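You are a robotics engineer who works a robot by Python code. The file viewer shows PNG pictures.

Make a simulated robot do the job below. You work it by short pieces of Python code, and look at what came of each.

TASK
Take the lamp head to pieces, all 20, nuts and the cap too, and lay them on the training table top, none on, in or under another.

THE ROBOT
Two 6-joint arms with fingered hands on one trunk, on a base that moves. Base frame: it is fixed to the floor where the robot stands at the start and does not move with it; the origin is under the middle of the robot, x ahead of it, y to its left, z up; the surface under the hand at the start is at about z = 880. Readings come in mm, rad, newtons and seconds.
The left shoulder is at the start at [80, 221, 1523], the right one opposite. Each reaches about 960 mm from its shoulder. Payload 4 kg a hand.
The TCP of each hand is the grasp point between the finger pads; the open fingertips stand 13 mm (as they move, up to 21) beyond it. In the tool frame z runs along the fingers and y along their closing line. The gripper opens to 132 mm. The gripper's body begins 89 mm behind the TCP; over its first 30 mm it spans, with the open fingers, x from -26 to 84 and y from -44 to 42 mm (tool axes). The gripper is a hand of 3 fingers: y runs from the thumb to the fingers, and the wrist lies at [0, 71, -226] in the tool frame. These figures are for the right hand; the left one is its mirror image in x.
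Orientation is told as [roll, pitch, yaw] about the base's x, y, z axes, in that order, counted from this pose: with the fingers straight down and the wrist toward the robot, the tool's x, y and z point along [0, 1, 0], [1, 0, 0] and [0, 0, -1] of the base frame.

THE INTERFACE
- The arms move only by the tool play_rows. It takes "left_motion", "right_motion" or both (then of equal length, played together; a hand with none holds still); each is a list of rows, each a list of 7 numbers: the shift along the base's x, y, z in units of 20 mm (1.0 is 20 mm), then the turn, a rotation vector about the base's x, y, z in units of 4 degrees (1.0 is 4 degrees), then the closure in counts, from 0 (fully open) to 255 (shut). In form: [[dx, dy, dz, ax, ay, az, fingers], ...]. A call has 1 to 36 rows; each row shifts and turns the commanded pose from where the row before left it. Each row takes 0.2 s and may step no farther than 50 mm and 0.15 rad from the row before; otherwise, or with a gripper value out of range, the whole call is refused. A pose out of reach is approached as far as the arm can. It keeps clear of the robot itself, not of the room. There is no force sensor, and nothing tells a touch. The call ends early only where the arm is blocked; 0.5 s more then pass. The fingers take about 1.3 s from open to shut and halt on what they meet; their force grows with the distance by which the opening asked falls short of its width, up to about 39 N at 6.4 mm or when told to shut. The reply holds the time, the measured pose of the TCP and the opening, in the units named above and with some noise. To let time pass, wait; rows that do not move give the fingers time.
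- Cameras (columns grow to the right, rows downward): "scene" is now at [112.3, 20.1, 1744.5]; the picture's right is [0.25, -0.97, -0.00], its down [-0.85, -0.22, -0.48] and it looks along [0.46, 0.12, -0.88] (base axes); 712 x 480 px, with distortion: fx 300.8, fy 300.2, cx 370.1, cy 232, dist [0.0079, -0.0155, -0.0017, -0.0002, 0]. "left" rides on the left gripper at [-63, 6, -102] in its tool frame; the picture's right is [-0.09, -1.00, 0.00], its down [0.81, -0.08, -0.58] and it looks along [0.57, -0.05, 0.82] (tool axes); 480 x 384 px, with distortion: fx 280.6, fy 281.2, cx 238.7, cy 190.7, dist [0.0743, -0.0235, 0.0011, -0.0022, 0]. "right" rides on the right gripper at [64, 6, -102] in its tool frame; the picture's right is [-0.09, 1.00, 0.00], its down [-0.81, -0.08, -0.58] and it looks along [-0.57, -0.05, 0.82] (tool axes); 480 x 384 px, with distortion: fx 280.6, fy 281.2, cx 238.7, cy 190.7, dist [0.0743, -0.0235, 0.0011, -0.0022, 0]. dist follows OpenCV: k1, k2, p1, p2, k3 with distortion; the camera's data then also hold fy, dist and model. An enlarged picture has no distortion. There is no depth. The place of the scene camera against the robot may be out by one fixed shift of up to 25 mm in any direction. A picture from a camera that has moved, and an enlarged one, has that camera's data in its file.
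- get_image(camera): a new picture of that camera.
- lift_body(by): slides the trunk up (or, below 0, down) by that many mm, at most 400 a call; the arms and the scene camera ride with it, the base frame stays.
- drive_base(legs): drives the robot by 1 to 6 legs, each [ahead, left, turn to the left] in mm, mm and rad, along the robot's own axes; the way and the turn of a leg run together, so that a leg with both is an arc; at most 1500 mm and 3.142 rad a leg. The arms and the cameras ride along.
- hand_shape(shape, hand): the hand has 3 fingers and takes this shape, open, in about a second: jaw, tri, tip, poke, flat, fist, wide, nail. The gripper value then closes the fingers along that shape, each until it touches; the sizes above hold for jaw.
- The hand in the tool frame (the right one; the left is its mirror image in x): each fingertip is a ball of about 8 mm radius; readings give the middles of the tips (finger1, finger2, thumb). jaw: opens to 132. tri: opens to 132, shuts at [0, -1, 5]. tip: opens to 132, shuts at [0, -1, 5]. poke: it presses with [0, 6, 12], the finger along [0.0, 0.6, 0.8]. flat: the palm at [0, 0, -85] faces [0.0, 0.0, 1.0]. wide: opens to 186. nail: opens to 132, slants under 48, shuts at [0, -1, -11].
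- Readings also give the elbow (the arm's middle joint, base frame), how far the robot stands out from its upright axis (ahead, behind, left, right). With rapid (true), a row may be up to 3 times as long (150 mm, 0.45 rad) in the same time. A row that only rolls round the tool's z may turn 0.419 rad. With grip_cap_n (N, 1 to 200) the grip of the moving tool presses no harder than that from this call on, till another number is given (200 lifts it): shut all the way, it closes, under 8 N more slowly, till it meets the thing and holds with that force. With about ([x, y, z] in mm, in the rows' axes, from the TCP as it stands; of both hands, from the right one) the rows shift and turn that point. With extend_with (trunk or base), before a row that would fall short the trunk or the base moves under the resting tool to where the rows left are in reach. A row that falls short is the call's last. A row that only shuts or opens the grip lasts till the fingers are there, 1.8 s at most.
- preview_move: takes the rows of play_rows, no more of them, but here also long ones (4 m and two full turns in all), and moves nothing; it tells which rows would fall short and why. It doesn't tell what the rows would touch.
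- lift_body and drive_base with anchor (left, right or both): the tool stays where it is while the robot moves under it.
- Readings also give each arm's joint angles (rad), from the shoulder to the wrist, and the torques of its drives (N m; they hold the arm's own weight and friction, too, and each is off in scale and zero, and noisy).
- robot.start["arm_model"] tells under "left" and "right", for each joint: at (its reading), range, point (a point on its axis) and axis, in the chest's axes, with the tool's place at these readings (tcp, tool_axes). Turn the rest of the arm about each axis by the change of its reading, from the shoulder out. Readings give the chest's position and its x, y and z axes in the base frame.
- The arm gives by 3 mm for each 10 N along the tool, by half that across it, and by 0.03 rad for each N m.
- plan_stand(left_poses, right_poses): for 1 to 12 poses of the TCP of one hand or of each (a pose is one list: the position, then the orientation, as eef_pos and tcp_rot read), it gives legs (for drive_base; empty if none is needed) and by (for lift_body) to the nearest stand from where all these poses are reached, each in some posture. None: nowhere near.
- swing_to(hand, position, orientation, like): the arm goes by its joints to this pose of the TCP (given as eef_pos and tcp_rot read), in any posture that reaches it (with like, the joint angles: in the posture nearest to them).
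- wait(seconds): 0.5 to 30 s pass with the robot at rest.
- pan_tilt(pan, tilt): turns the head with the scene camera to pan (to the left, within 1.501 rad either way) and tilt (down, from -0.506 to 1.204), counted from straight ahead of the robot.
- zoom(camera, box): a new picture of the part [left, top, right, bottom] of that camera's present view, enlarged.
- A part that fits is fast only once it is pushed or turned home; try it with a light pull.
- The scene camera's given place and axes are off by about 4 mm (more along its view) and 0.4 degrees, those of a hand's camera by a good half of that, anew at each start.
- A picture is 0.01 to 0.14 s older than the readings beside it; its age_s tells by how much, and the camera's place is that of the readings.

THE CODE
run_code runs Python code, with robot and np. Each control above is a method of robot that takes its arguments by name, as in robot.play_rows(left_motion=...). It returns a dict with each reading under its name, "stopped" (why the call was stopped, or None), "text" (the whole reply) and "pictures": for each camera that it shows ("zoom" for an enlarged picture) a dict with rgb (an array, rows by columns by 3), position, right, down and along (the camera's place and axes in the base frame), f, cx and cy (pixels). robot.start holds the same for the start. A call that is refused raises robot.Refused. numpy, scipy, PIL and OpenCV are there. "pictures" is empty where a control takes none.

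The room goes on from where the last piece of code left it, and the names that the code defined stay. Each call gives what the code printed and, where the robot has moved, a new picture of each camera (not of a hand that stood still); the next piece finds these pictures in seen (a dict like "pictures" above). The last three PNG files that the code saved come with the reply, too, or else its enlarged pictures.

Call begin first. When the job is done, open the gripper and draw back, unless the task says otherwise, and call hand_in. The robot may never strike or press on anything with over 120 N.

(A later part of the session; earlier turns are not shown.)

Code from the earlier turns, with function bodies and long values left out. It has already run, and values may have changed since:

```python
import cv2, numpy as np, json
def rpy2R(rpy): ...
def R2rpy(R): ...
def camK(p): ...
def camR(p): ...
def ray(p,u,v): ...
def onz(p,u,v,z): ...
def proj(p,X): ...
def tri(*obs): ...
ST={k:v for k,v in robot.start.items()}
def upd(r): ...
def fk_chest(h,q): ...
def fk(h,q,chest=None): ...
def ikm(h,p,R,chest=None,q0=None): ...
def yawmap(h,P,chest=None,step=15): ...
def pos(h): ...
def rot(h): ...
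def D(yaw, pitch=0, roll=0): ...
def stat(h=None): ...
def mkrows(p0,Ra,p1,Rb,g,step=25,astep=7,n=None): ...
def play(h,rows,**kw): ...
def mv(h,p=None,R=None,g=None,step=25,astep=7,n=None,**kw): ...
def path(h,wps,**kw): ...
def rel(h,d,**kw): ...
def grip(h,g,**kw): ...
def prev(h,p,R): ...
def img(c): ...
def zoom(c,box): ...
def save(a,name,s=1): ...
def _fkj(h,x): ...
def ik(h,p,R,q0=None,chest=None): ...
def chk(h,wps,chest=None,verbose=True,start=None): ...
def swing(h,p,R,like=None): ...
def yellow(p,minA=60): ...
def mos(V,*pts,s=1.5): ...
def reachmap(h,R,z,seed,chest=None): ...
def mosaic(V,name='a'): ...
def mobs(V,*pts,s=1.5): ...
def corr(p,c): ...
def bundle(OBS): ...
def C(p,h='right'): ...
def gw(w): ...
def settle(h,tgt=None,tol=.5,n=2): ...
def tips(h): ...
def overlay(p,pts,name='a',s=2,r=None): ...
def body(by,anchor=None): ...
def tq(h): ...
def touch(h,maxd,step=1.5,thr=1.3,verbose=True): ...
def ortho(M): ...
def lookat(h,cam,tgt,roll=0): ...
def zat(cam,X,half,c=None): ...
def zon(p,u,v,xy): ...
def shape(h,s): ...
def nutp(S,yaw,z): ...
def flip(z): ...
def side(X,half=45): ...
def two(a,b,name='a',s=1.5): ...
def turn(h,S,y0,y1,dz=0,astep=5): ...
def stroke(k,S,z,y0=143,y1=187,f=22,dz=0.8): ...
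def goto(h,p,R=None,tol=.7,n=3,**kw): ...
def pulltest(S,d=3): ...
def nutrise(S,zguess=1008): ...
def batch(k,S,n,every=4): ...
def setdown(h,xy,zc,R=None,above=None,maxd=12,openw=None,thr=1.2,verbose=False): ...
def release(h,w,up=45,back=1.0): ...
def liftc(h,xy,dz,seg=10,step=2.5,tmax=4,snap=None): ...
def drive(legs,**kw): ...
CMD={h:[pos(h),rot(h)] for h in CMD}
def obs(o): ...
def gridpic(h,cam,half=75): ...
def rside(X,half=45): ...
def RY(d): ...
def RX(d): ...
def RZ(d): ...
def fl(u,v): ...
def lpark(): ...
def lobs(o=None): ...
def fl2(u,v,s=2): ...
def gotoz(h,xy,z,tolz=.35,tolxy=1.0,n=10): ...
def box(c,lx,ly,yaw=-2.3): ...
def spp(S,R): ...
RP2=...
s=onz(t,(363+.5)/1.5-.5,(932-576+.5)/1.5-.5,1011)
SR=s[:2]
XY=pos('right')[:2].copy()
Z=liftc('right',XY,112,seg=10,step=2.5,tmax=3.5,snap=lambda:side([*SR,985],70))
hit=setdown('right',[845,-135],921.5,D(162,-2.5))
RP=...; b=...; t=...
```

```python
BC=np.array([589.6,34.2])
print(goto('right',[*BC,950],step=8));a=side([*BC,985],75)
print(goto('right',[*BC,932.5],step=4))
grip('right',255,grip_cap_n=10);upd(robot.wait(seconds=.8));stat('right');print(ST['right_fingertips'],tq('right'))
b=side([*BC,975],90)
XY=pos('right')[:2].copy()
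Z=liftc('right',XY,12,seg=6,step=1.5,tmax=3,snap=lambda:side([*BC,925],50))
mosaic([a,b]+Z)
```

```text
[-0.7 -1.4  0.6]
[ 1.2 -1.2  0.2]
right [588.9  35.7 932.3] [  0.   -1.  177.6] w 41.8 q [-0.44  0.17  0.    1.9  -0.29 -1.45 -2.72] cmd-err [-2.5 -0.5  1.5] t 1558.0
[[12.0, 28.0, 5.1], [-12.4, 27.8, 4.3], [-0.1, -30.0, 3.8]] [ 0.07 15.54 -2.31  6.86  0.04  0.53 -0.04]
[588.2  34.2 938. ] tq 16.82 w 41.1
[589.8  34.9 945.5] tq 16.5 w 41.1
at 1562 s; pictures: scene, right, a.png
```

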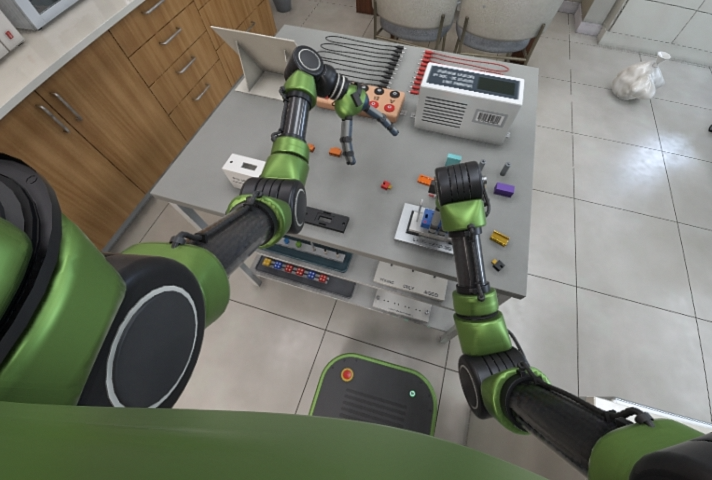

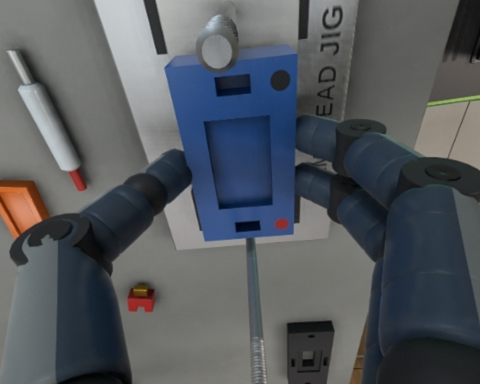

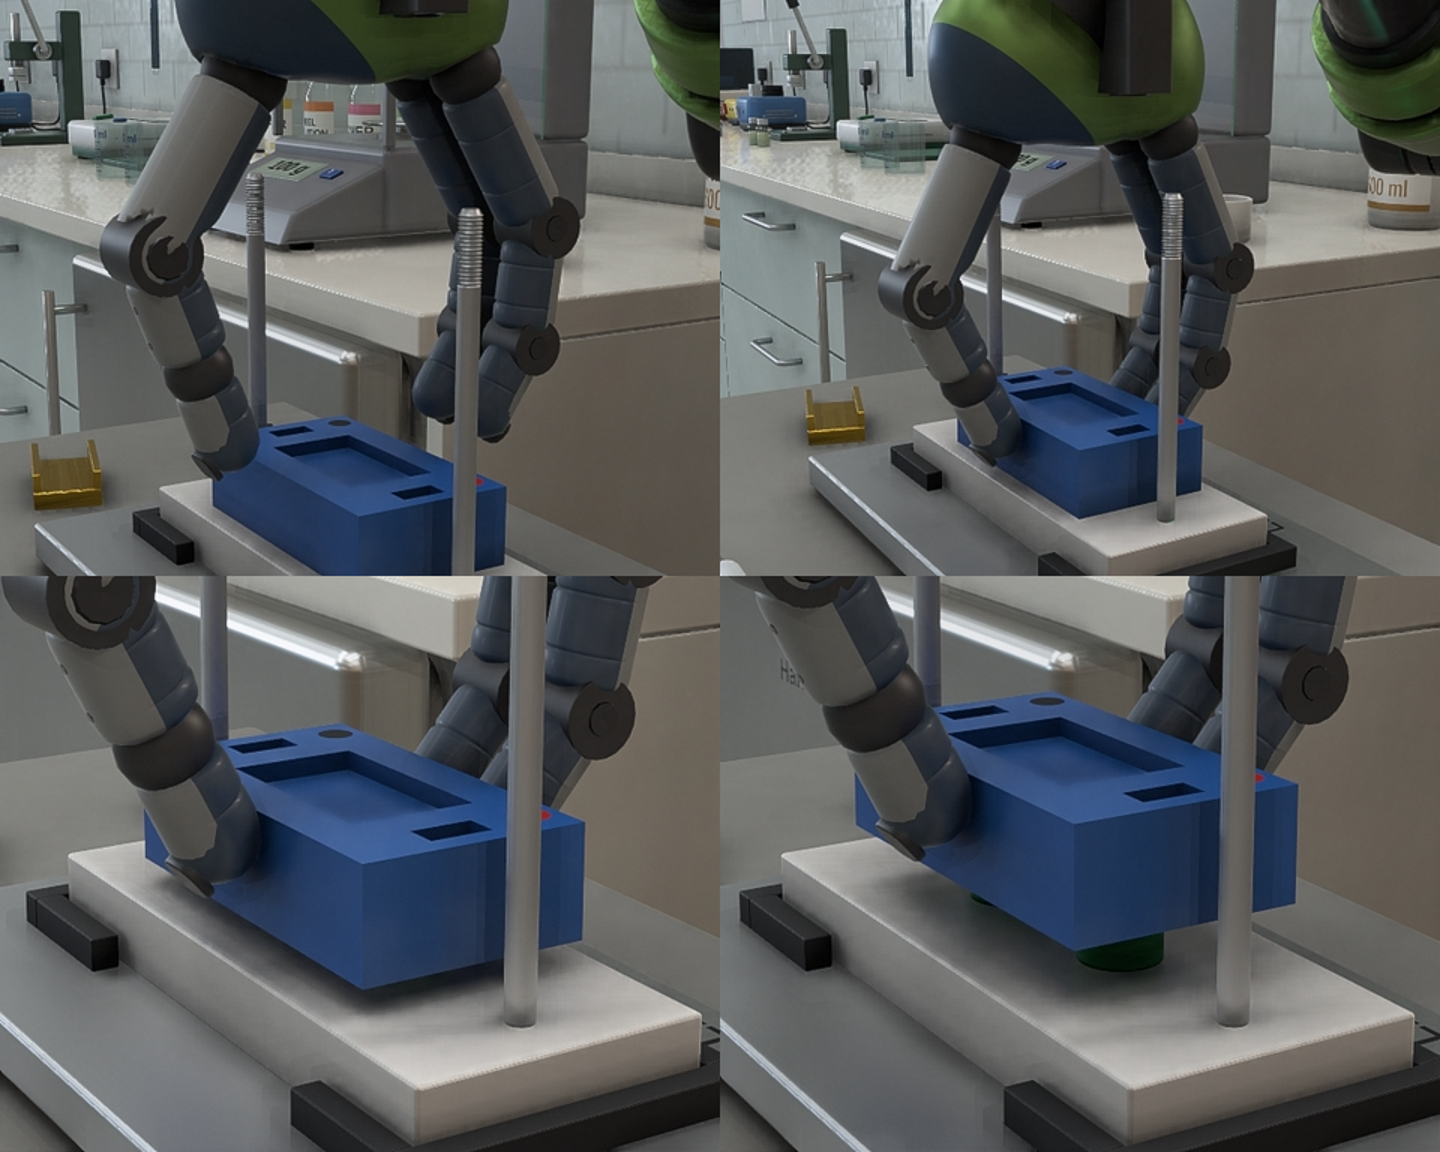

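```python
Z=liftc('right',XY,30,seg=7.5,step=2,tmax=3,snap=lambda:side([*BC,930],45))
mosaic(Z)
```

```text
[589.2  36.  951. ] tq 16.63 w 41.1
[589.9  36.3 960. ] tq 16.92 w 41.1
[588.1  35.4 968. ] tq 16.84 w 41.1
[589.7  35.1 974.2] tq 17.07 w 41.1
at 1569 s; pictures: scene, right, a.png
```

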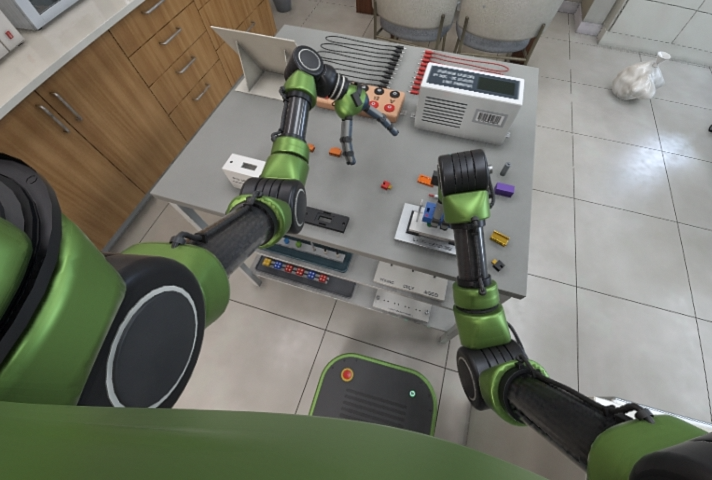

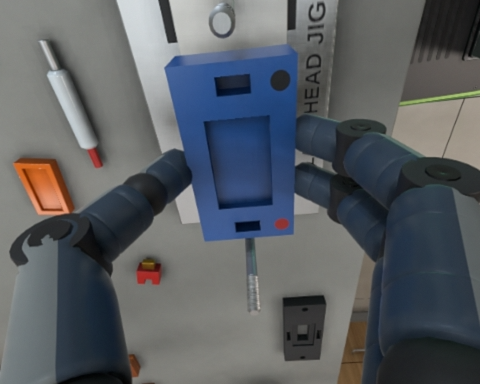

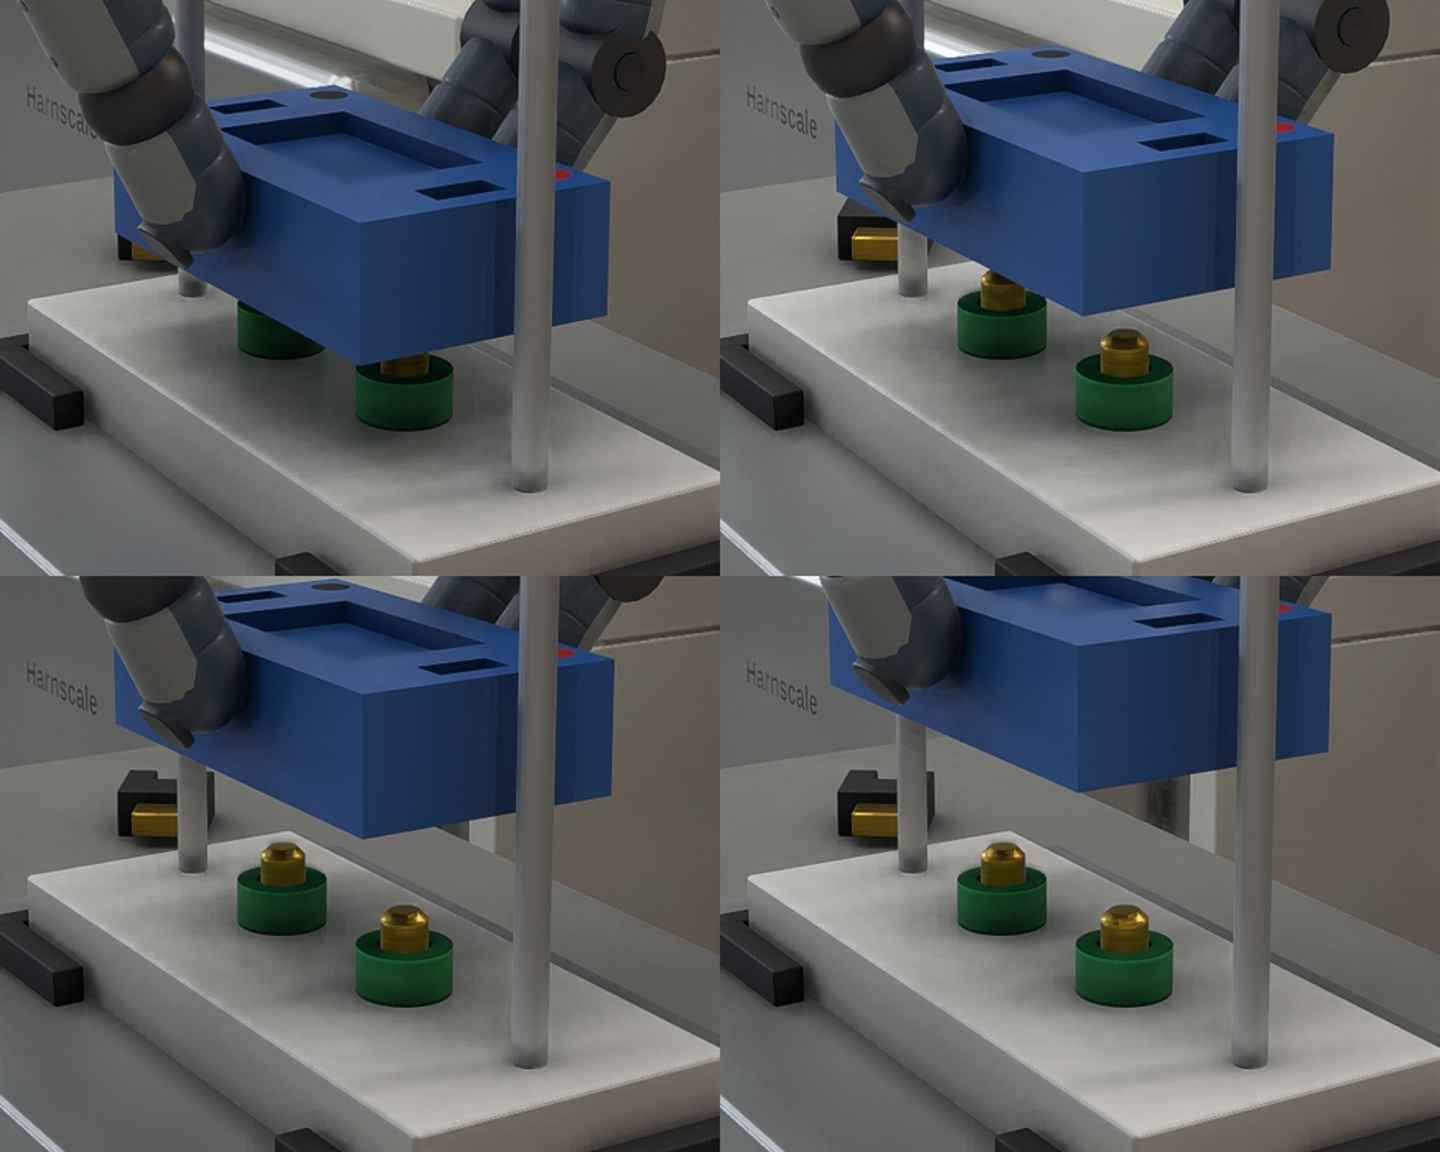

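```python
w=[dict(p=[590,35,1050],step=8),dict(p=[600,60,1085],R=RX(35)@D(170,-1.2),astep=4)]
assert chk('right',w);path('right',w);robot.wait(seconds=.5)
a=side(pos('right')+[0,10,-15],60)
b=flip(zat('left',[703,27,886],45))
two(a,b,s=1.5)
```

```text
chk [ 590.   35. 1050.] [-0.43  0.35  0.    2.04 -0.29 -1.76 -2.82] 0.0
chk [ 600.   60. 1085.] [-0.2   0.31  0.    2.11  0.23 -1.65 -2.45] 0.0
at 1574 s; pictures: scene, right, a.png
```

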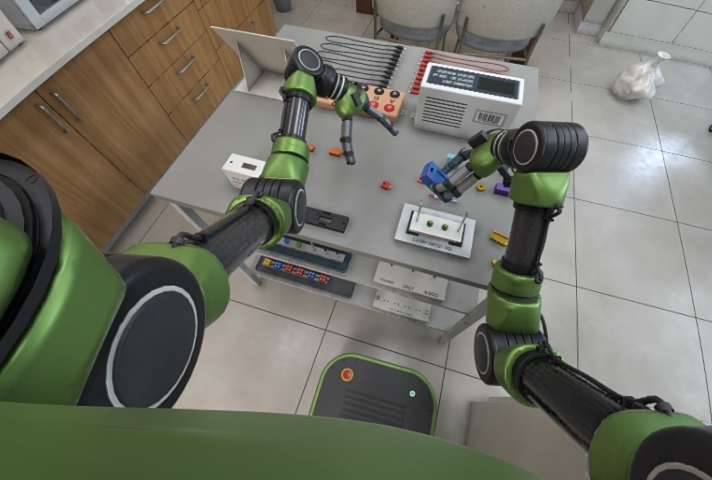

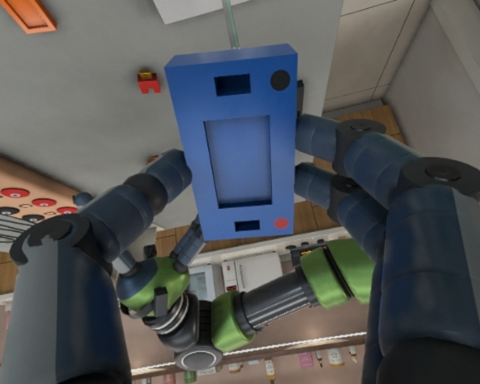

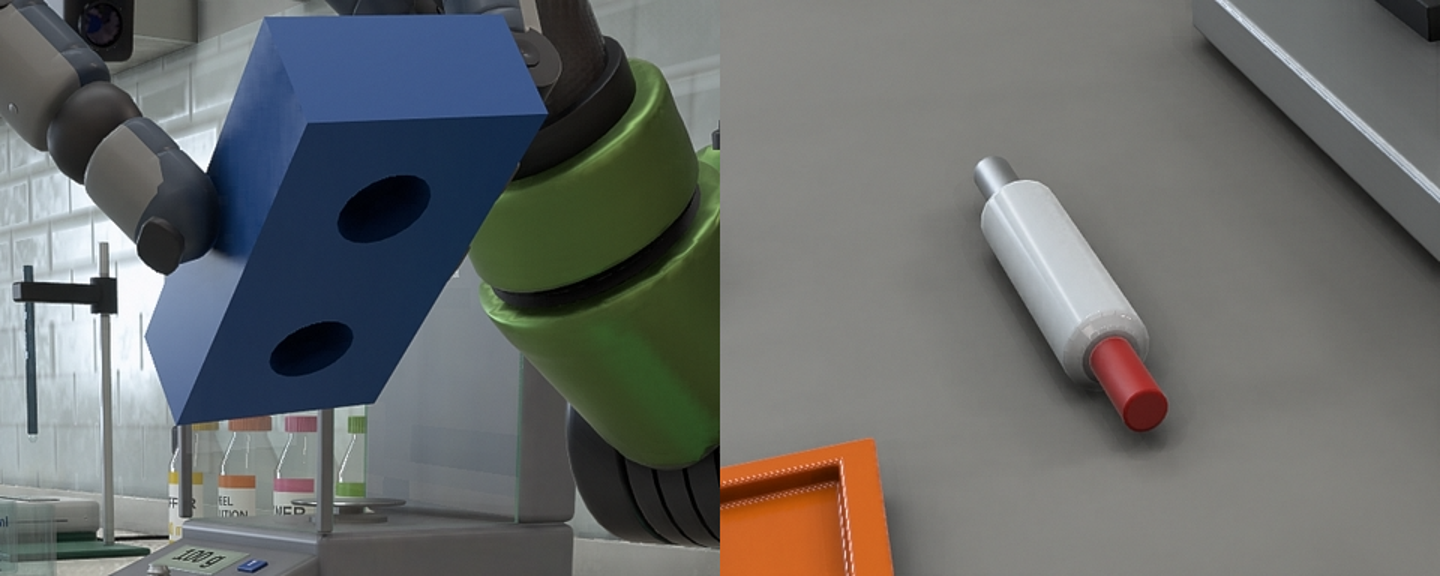

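```python
mv('right',[595,60,1065],RP,astep=4);lpark()
hit=setdown('right',[560,205],900.3)
if hit:
    release('right',62,up=50,back=1.5);a=img('right')
    path('right',[dict(p=[565,190,1045]),dict(p=[590,45,1040],R=D(178),g=gw(70))]);lobs()
    V=[zat('right',[590,34,915],110)]
    for P in ([560,10,1035],[620,10,1035]):
        mv('right',P);robot.wait(seconds=.5);V.append(zat('right',[590,34,915],110))
    mosaic(V+[a]);sv=zat('left',[590,34,910],60);save(flip(sv),'b',2)
```

```text
setdown True 20.17 [(903.8, 906.8, 19.99), (902.3, 904.1, 19.55), (900.8, 903.5, 19.63), (899.3, 901.6, 19.46), (897.8, 902.4, 17.33)]
at 1602 s; pictures: scene, right, a.png, b.png
```

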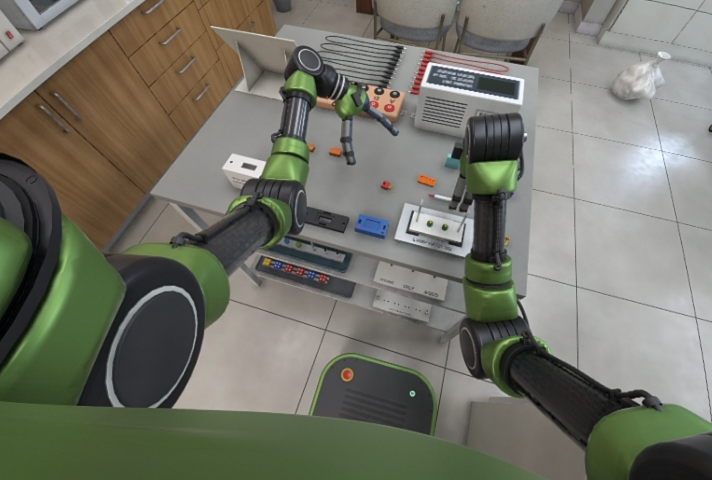

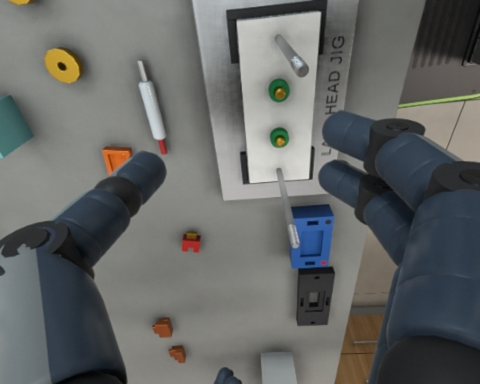

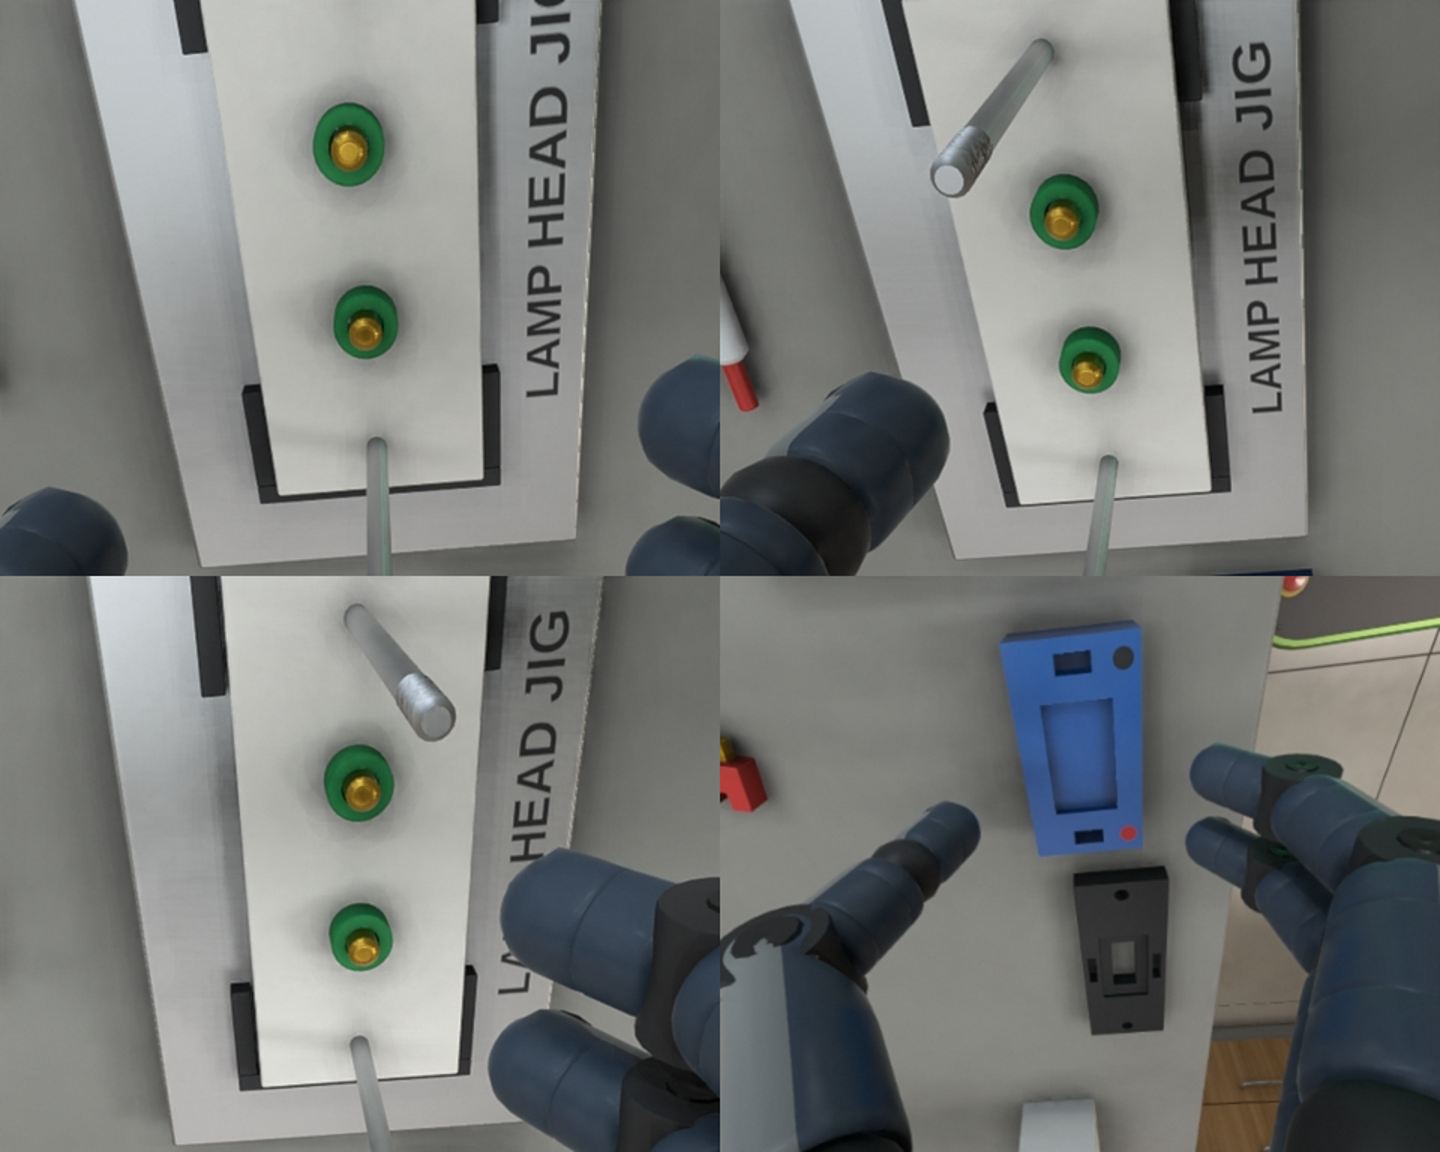

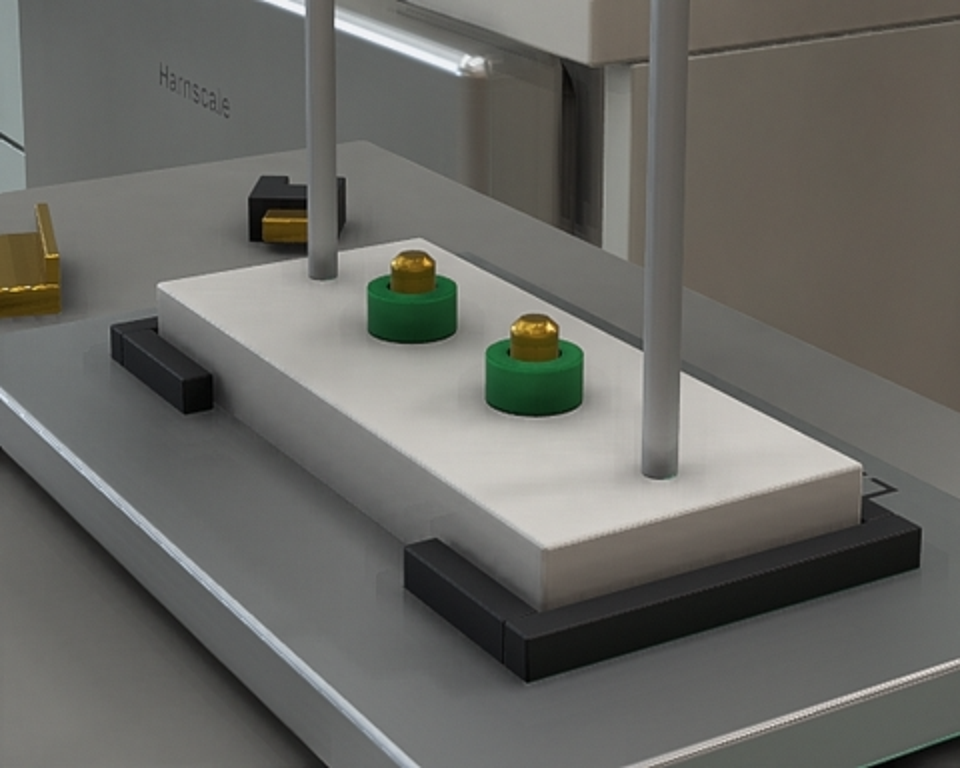

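```python
VC=[C(v) for v in V]
NR=mos(VC,(349,151),(1061,223),(364,794));NL=mos(VC,(366,334),(1086,374),(363,951));print(NR,NL)
bFL=mos(VC,(278,495),(1020,505),(263,1087));bNL=mos(VC,(483,480),(1211,490),(458,1074));print(bFL,bNL)
print(mos(VC,(1043,50),(355,616)),mos(VC,(376,446),(1109,463),(359,1044)))
for n,(u,v) in dict(ringTopL=(486,354),ringTopR=(583,354),ringBotL=(486,398),nipTop=(535,317),nipL=(511,345),nipR=(559,345)).items(): print(n,zon(sv,*fl2(u,v),NL[0][:2]))
print('base',zon(sv,*fl2(543,549),bFL[0][:2]),'jig',zon(sv,*fl2(526,642),bFL[0][:2]+[5,5]),zon(sv,*fl2(526,682),bFL[0][:2]+[5,5]))
```

```text
(array([589.76,  14.05, 924.54]), [0.5, 0.6, 0.4]) (array([591.47,  54.55, 923.34]), [0.6, 0.6, 0.5])
(array([622.08, 100.78, 912.58]), [0.6, 1.0, 0.5]) (array([564.07, 104.52, 910.2 ]), [0.6, 0.6, 0.4])
(array([588.62, -20.07, 906.69]), [0.2, 0.2]) (array([592.83,  89.89, 911.49]), [0.7, 1.0, 0.5])
ringTopL (array([596.34,  51.29, 921.55]), 5.9)
ringTopR (array([583.37,  60.51, 921.82]), 10.1)
ringBotL (array([596.32,  51.3 , 913.87]), 5.8)
nipTop (array([589.73,  55.77, 928.02]), 2.1)
nipL (array([592.92,  53.55, 923.13]), 1.8)
nipR (array([586.51,  58.11, 923.26]), 6.1)
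base (array([620.41, 101.97, 912.93]), 2.1) jig (array([626.26, 106.36, 902.15]), 1.0) (array([626.22, 106.39, 896.04]), 1.1)
at 1602 s; pictures: none, as the robot has not moved
```

```python
RP=D(177.8,-3);GL=np.array([590.9,54.4]);GRr=np.array([589.5,14.3])
mv('right',[*spp(GL,RP),1035],RP,g=gw(24));grip('right',gw(24))
print(goto('right',[*spp(GL,RP),938],step=8));a=side([590,34,1000],70);t=C(zat('right',[*GL,920],80));b=dict(rgb=overlay(t,[[*GL,927],[*GL,920]],None,1))
print(goto('right',[*spp(GL,RP),928],step=3));c=side([590,34,1010],60);d=side([*GL,920],40);print(tq('right'))
mosaic([a,b,c,d])
```

```text
[-1.11  0.48  0.4 ]
[ 0.59 -0.92 -0.3 ]
[ 0.01 16.59 -2.52  6.59  0.04  0.64 -0.04]
at 1616 s; pictures: scene, right, a.png
```

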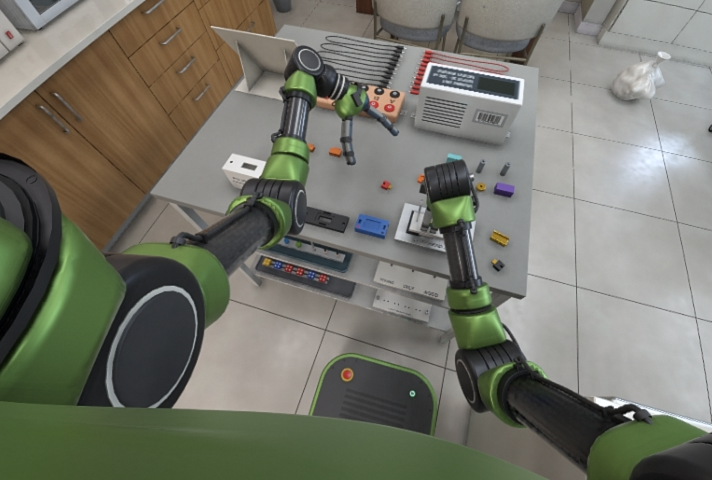

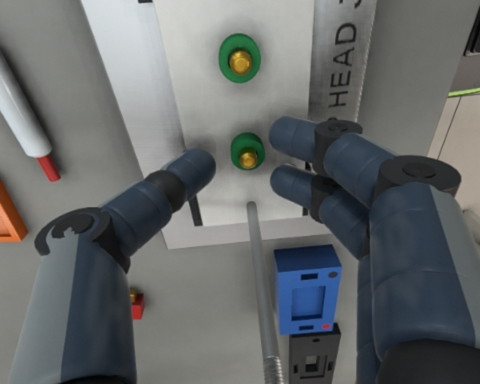

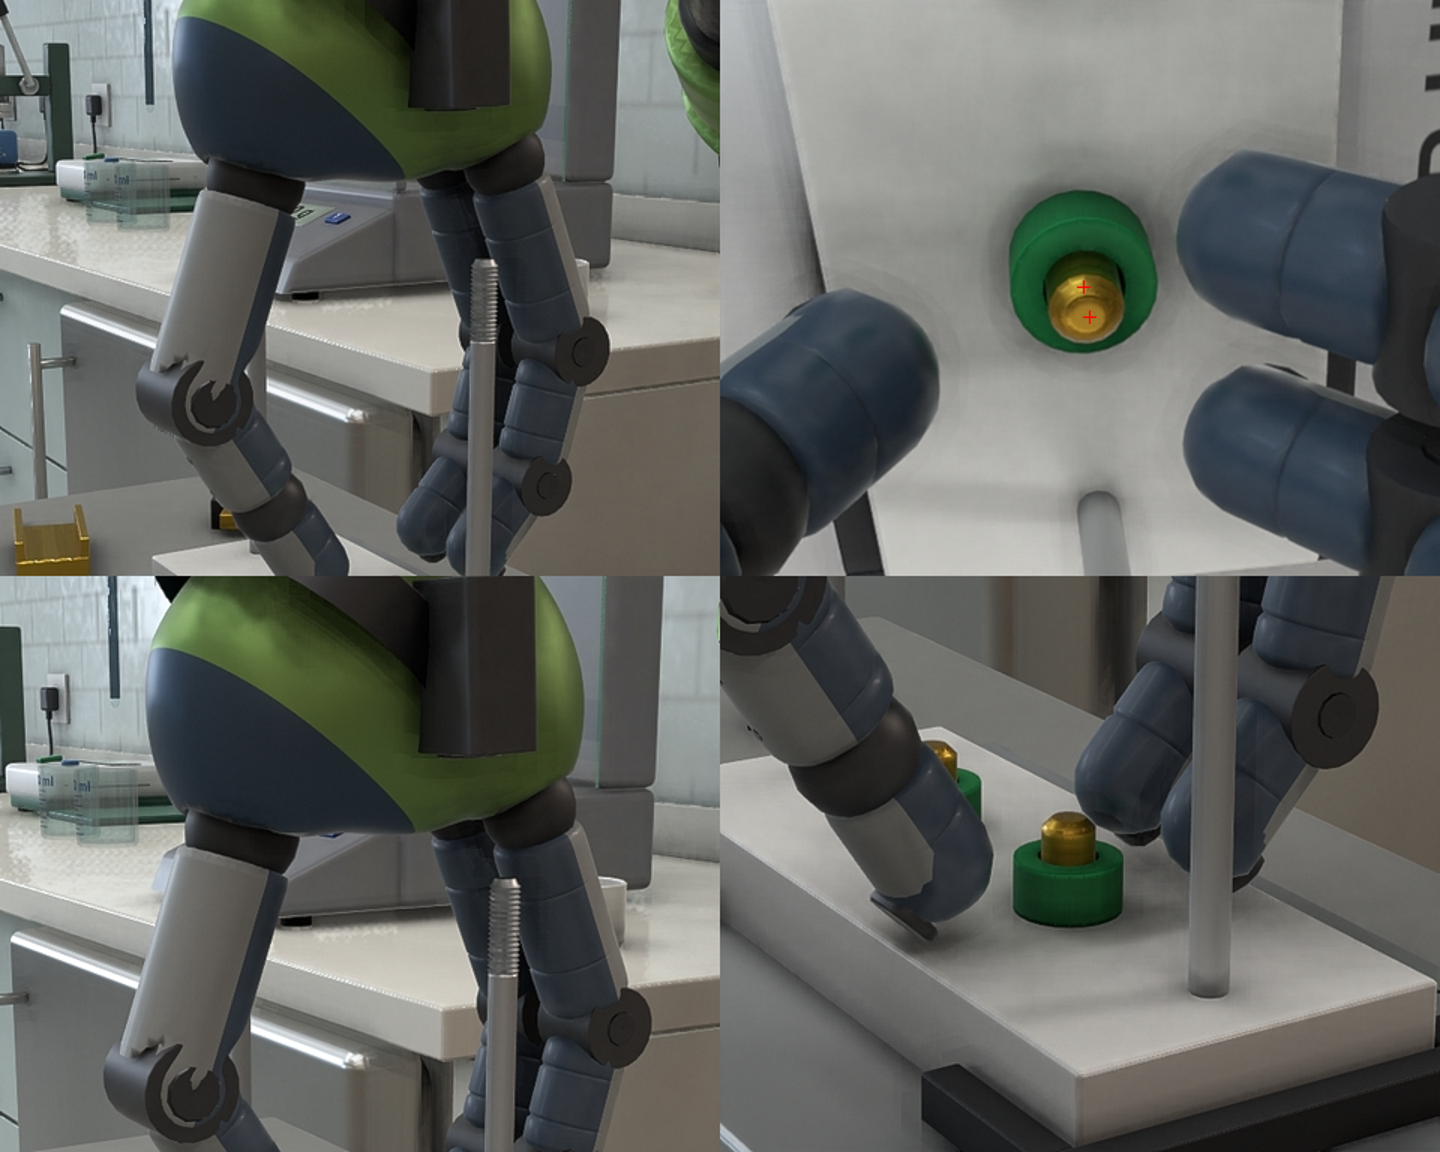

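```python
def downtouch(h,xy,zmin,thr=.7,step=.8,n=8):
    T=np.mean([tq(h)[1],upd(robot.wait(seconds=.5))[h+'_joint torques'][1]])
    for i in range(n):
        e=np.array(xy)-pos(h)[:2]
        rel(h,[*np.clip(.4*e,-.6,.6),-step],n=1);upd(robot.wait(seconds=.5));print(round(CMD[h][0][2],1),pos(h),tq(h)[1],round(T,2))
        if tq(h)[1]<T-thr or pos(h)[2]<zmin: break
downtouch('right',spp(GL,RP),925.6)
a=side([*GL,920],40)
grip('right',255,grip_cap_n=4);upd(robot.wait(seconds=1.2));stat('right');print(ST['right_fingertips'],tq('right'))
b=side([*GL,920],40)
XY=pos('right')[:2].copy()
Z=liftc('right',XY,5,seg=5,step=1.2,snap=lambda:side([*GL,920],40))
upd(robot.wait(seconds=4));print(ST['right_width'])
mosaic([a,b]+Z+[side([*GL,920],40)])
```

```text
926.2 [595.6  54.  928. ] 16.47 16.64
925.4 [594.4  54.8 927.3] 16.91 16.64
924.6 [594.   53.2 927.2] 15.92 16.64
right [594.1  53.1 927.2] [ -0.2  -2.9 178. ] w 3.8 q [-0.46  0.21  0.    1.84 -0.29 -1.46 -2.7 ] cmd-err [-2.2 -2.3  2.6] t 1621.6
[[11.6, 8.9, 4.9], [-12.1, 10.4, 5.1], [0.3, -11.0, 4.0]] [ 0.02 15.69 -2.4   5.96  0.15  0.44 -0.06]
[595.4  54.3 932.3] tq 17.02 w 1.8
1.8
at 1628 s; pictures: scene, right, a.png
```

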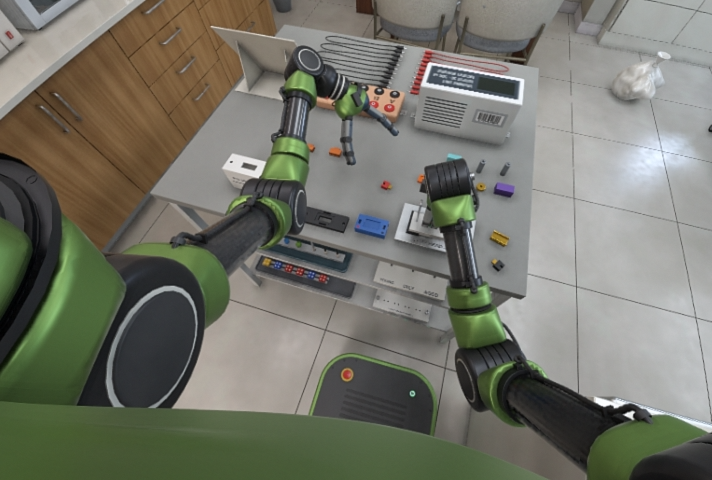

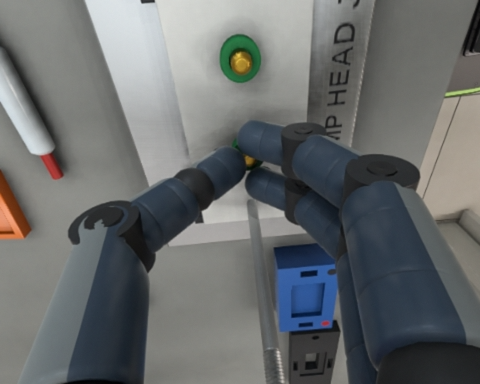

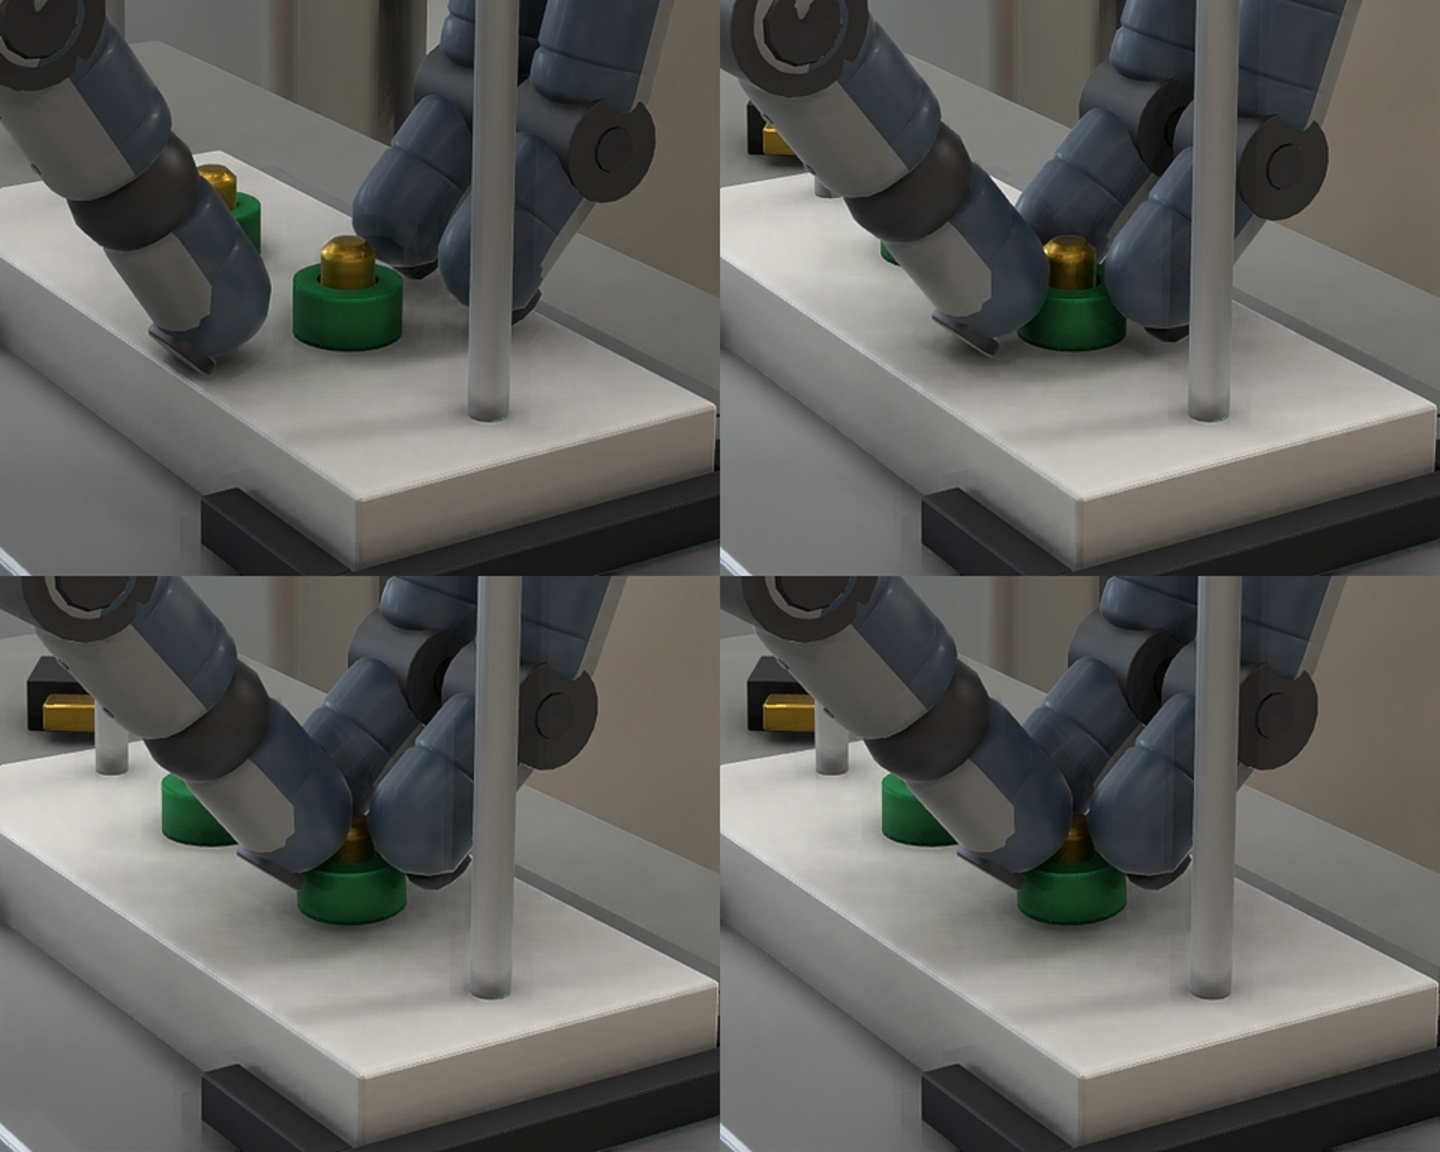

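```python
import inspect
print(stat('right'))
print(pos('right'), tips('right'))
```

```text
right [595.4  54.3 932.3] [ -0.2  -2.9 178. ] w 1.8 q [-0.46  0.21  0.    1.84 -0.29 -1.47 -2.7 ] cmd-err [-0.9 -1.1  2.7] t 1627.7
None
[595.4  54.3 932.3] [[587.83  42.97 929.12]
 [588.04  67.18 928.64]
 [602.22  54.08 928.75]]
at 1628 s; pictures: none, as the robot has not moved
```

```python
rel('right',[0,0,2]);upd(robot.wait(seconds=.5))
grip('right',gw(14));upd(robot.wait(seconds=.6))
grip('right',gw(30));upd(robot.wait(seconds=.6))
print(stat('right'),tips('right'))
a=side([590.9,54.4,918],45)
rel('right',[0,0,15],step=5);upd(robot.wait(seconds=.5))
b=zat('right',[590.9,54.4,918],70)
c=side([590,34,918],90)
save(a['rgb'],'a',2);save(b['rgb'],'b',2);save(c['rgb'],'c',2)
```

```text
right [593.9  54.4 933. ] [ -0.2  -2.9 178. ] w 29.7 q [-0.46  0.21  0.    1.85 -0.29 -1.48 -2.7 ] cmd-err [-2.4 -1.   1.4] t 1631.6
None [[571.16  43.3  928.89]
 [570.95  67.02 928.33]
 [617.53  53.3  927.49]]
at 1633 s; pictures: scene, right, a.png, b.png, c.png
```

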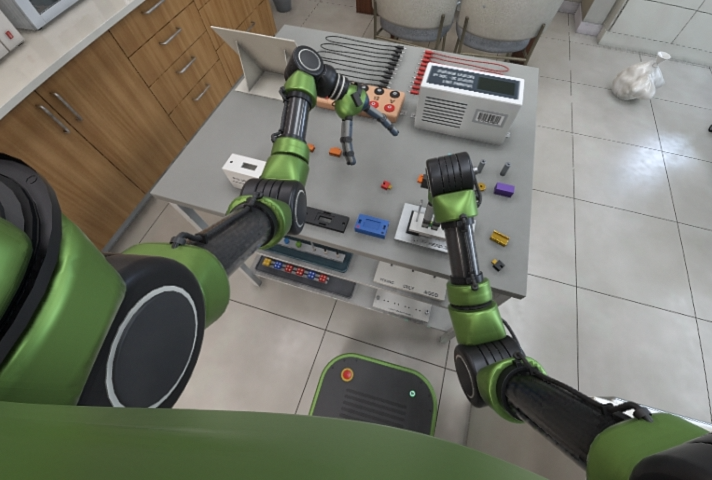

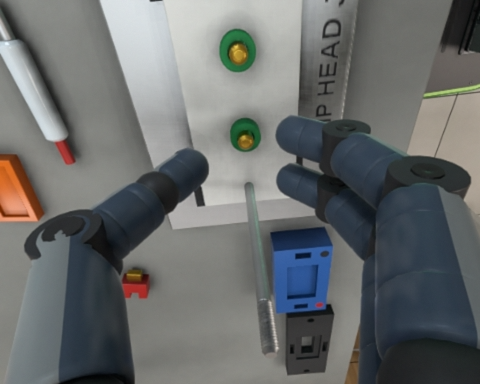

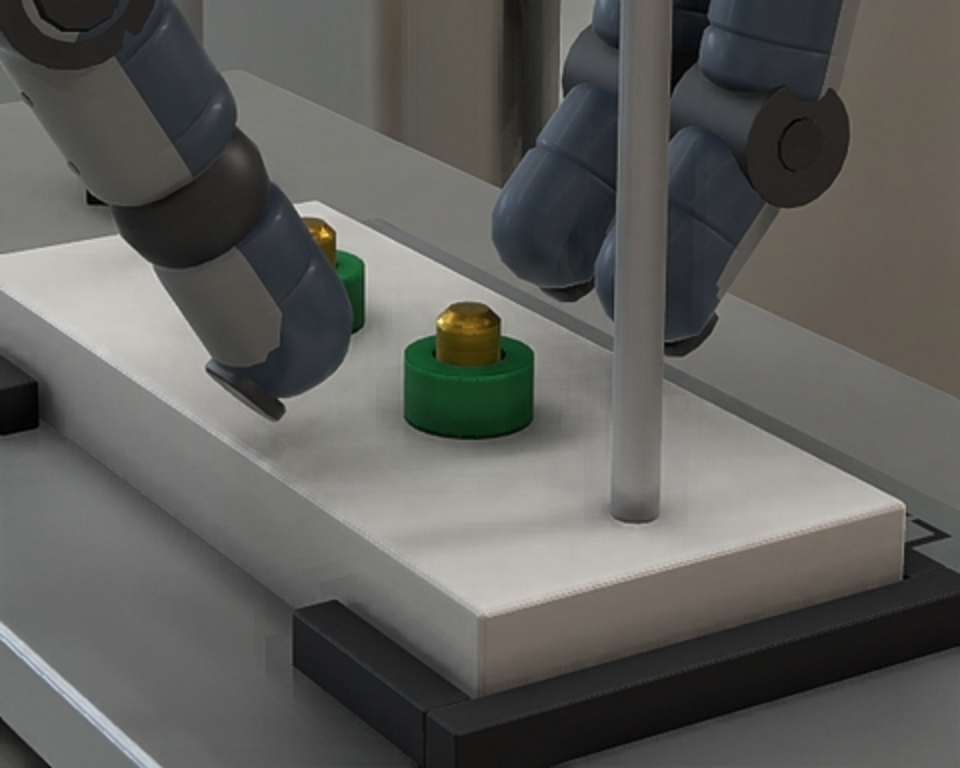

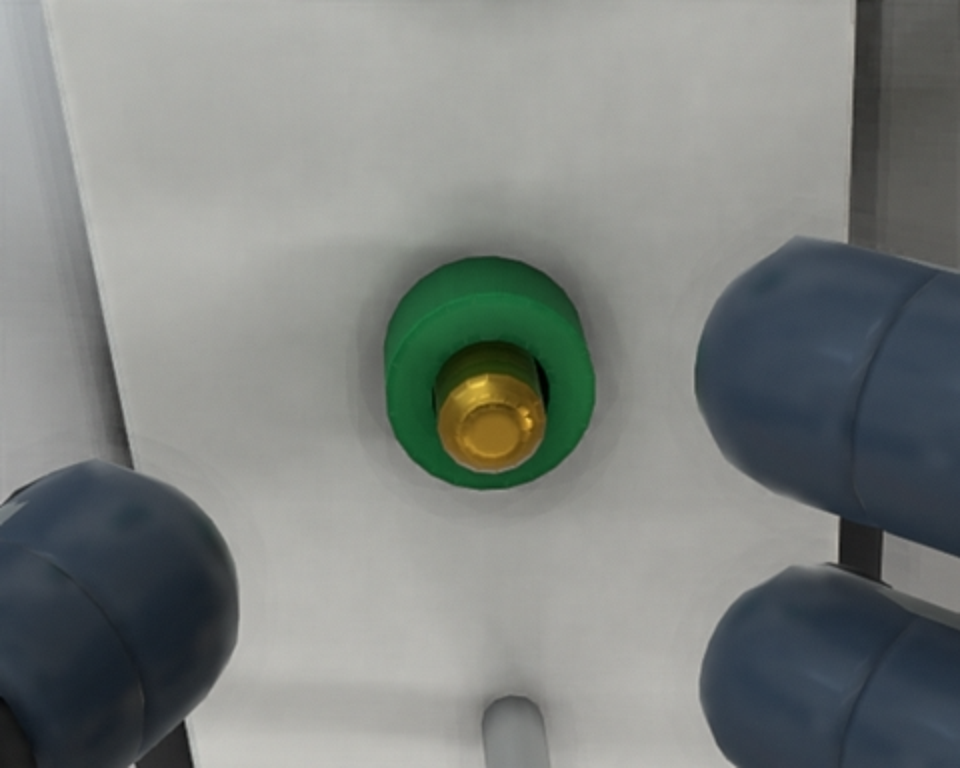

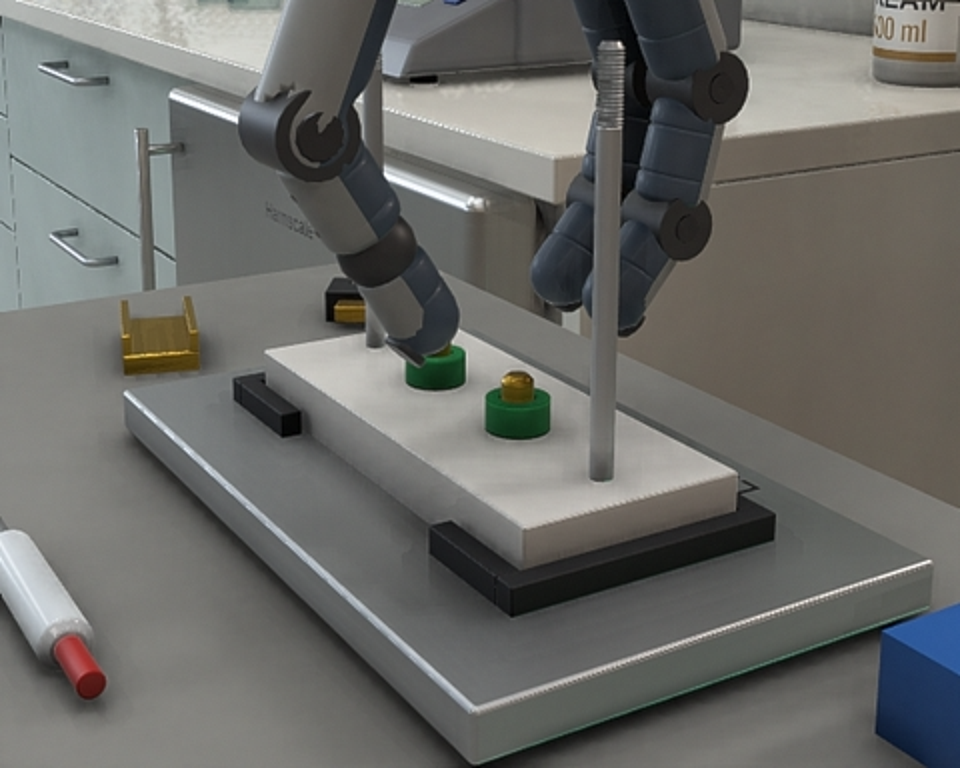

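```python
rel('right',[0,0,45],step=10);upd(robot.wait(seconds=.5))
mv('right',[640,34,1000],step=15);upd(robot.wait(seconds=.5))
shape('right','nail')
V=[]
for w in (30,16):
    grip('right',gw(w));upd(robot.wait(seconds=.6))
    print(stat('right'));T=np.array(tips('right'));print(T,(T-pos('right'))@CMD['right'][1])
    V.append(side(T[[0,2]].mean(0),70));V.append(zat('right',T.mean(0),130))
mosaic(V)
```

```text
right [ 637.4   31.  1002.3] [ -0.1  -2.9 178. ] w 30.6 q [-0.38  0.37  0.    1.84 -0.24 -1.6  -2.81] cmd-err [-2.6 -3.   2.3] t 1640.6
None
[[ 614.4    19.79 1014.84]
 [ 615.43   43.47 1014.68]
 [ 662.61   29.48 1012.32]] [[ 12.09  23.18 -11.35]
 [-11.61  23.05 -11.19]
 [  0.55 -24.69 -11.33]]
right [ 637.4   31.  1002.3] [ -0.1  -2.9 178. ] w 15.3 q [-0.38  0.37  0.    1.84 -0.24 -1.6  -2.81] cmd-err [-2.6 -3.   2.3] t 1642.8
None
[[ 622.27   19.81 1013.94]
 [ 623.15   44.29 1014.19]
 [ 654.93   29.35 1013.22]] [[ 11.76  15.28 -10.86]
 [-12.74  15.35 -11.1 ]
 [  0.97 -16.99 -11.82]]
at 1643 s; pictures: scene, right, a.png
```

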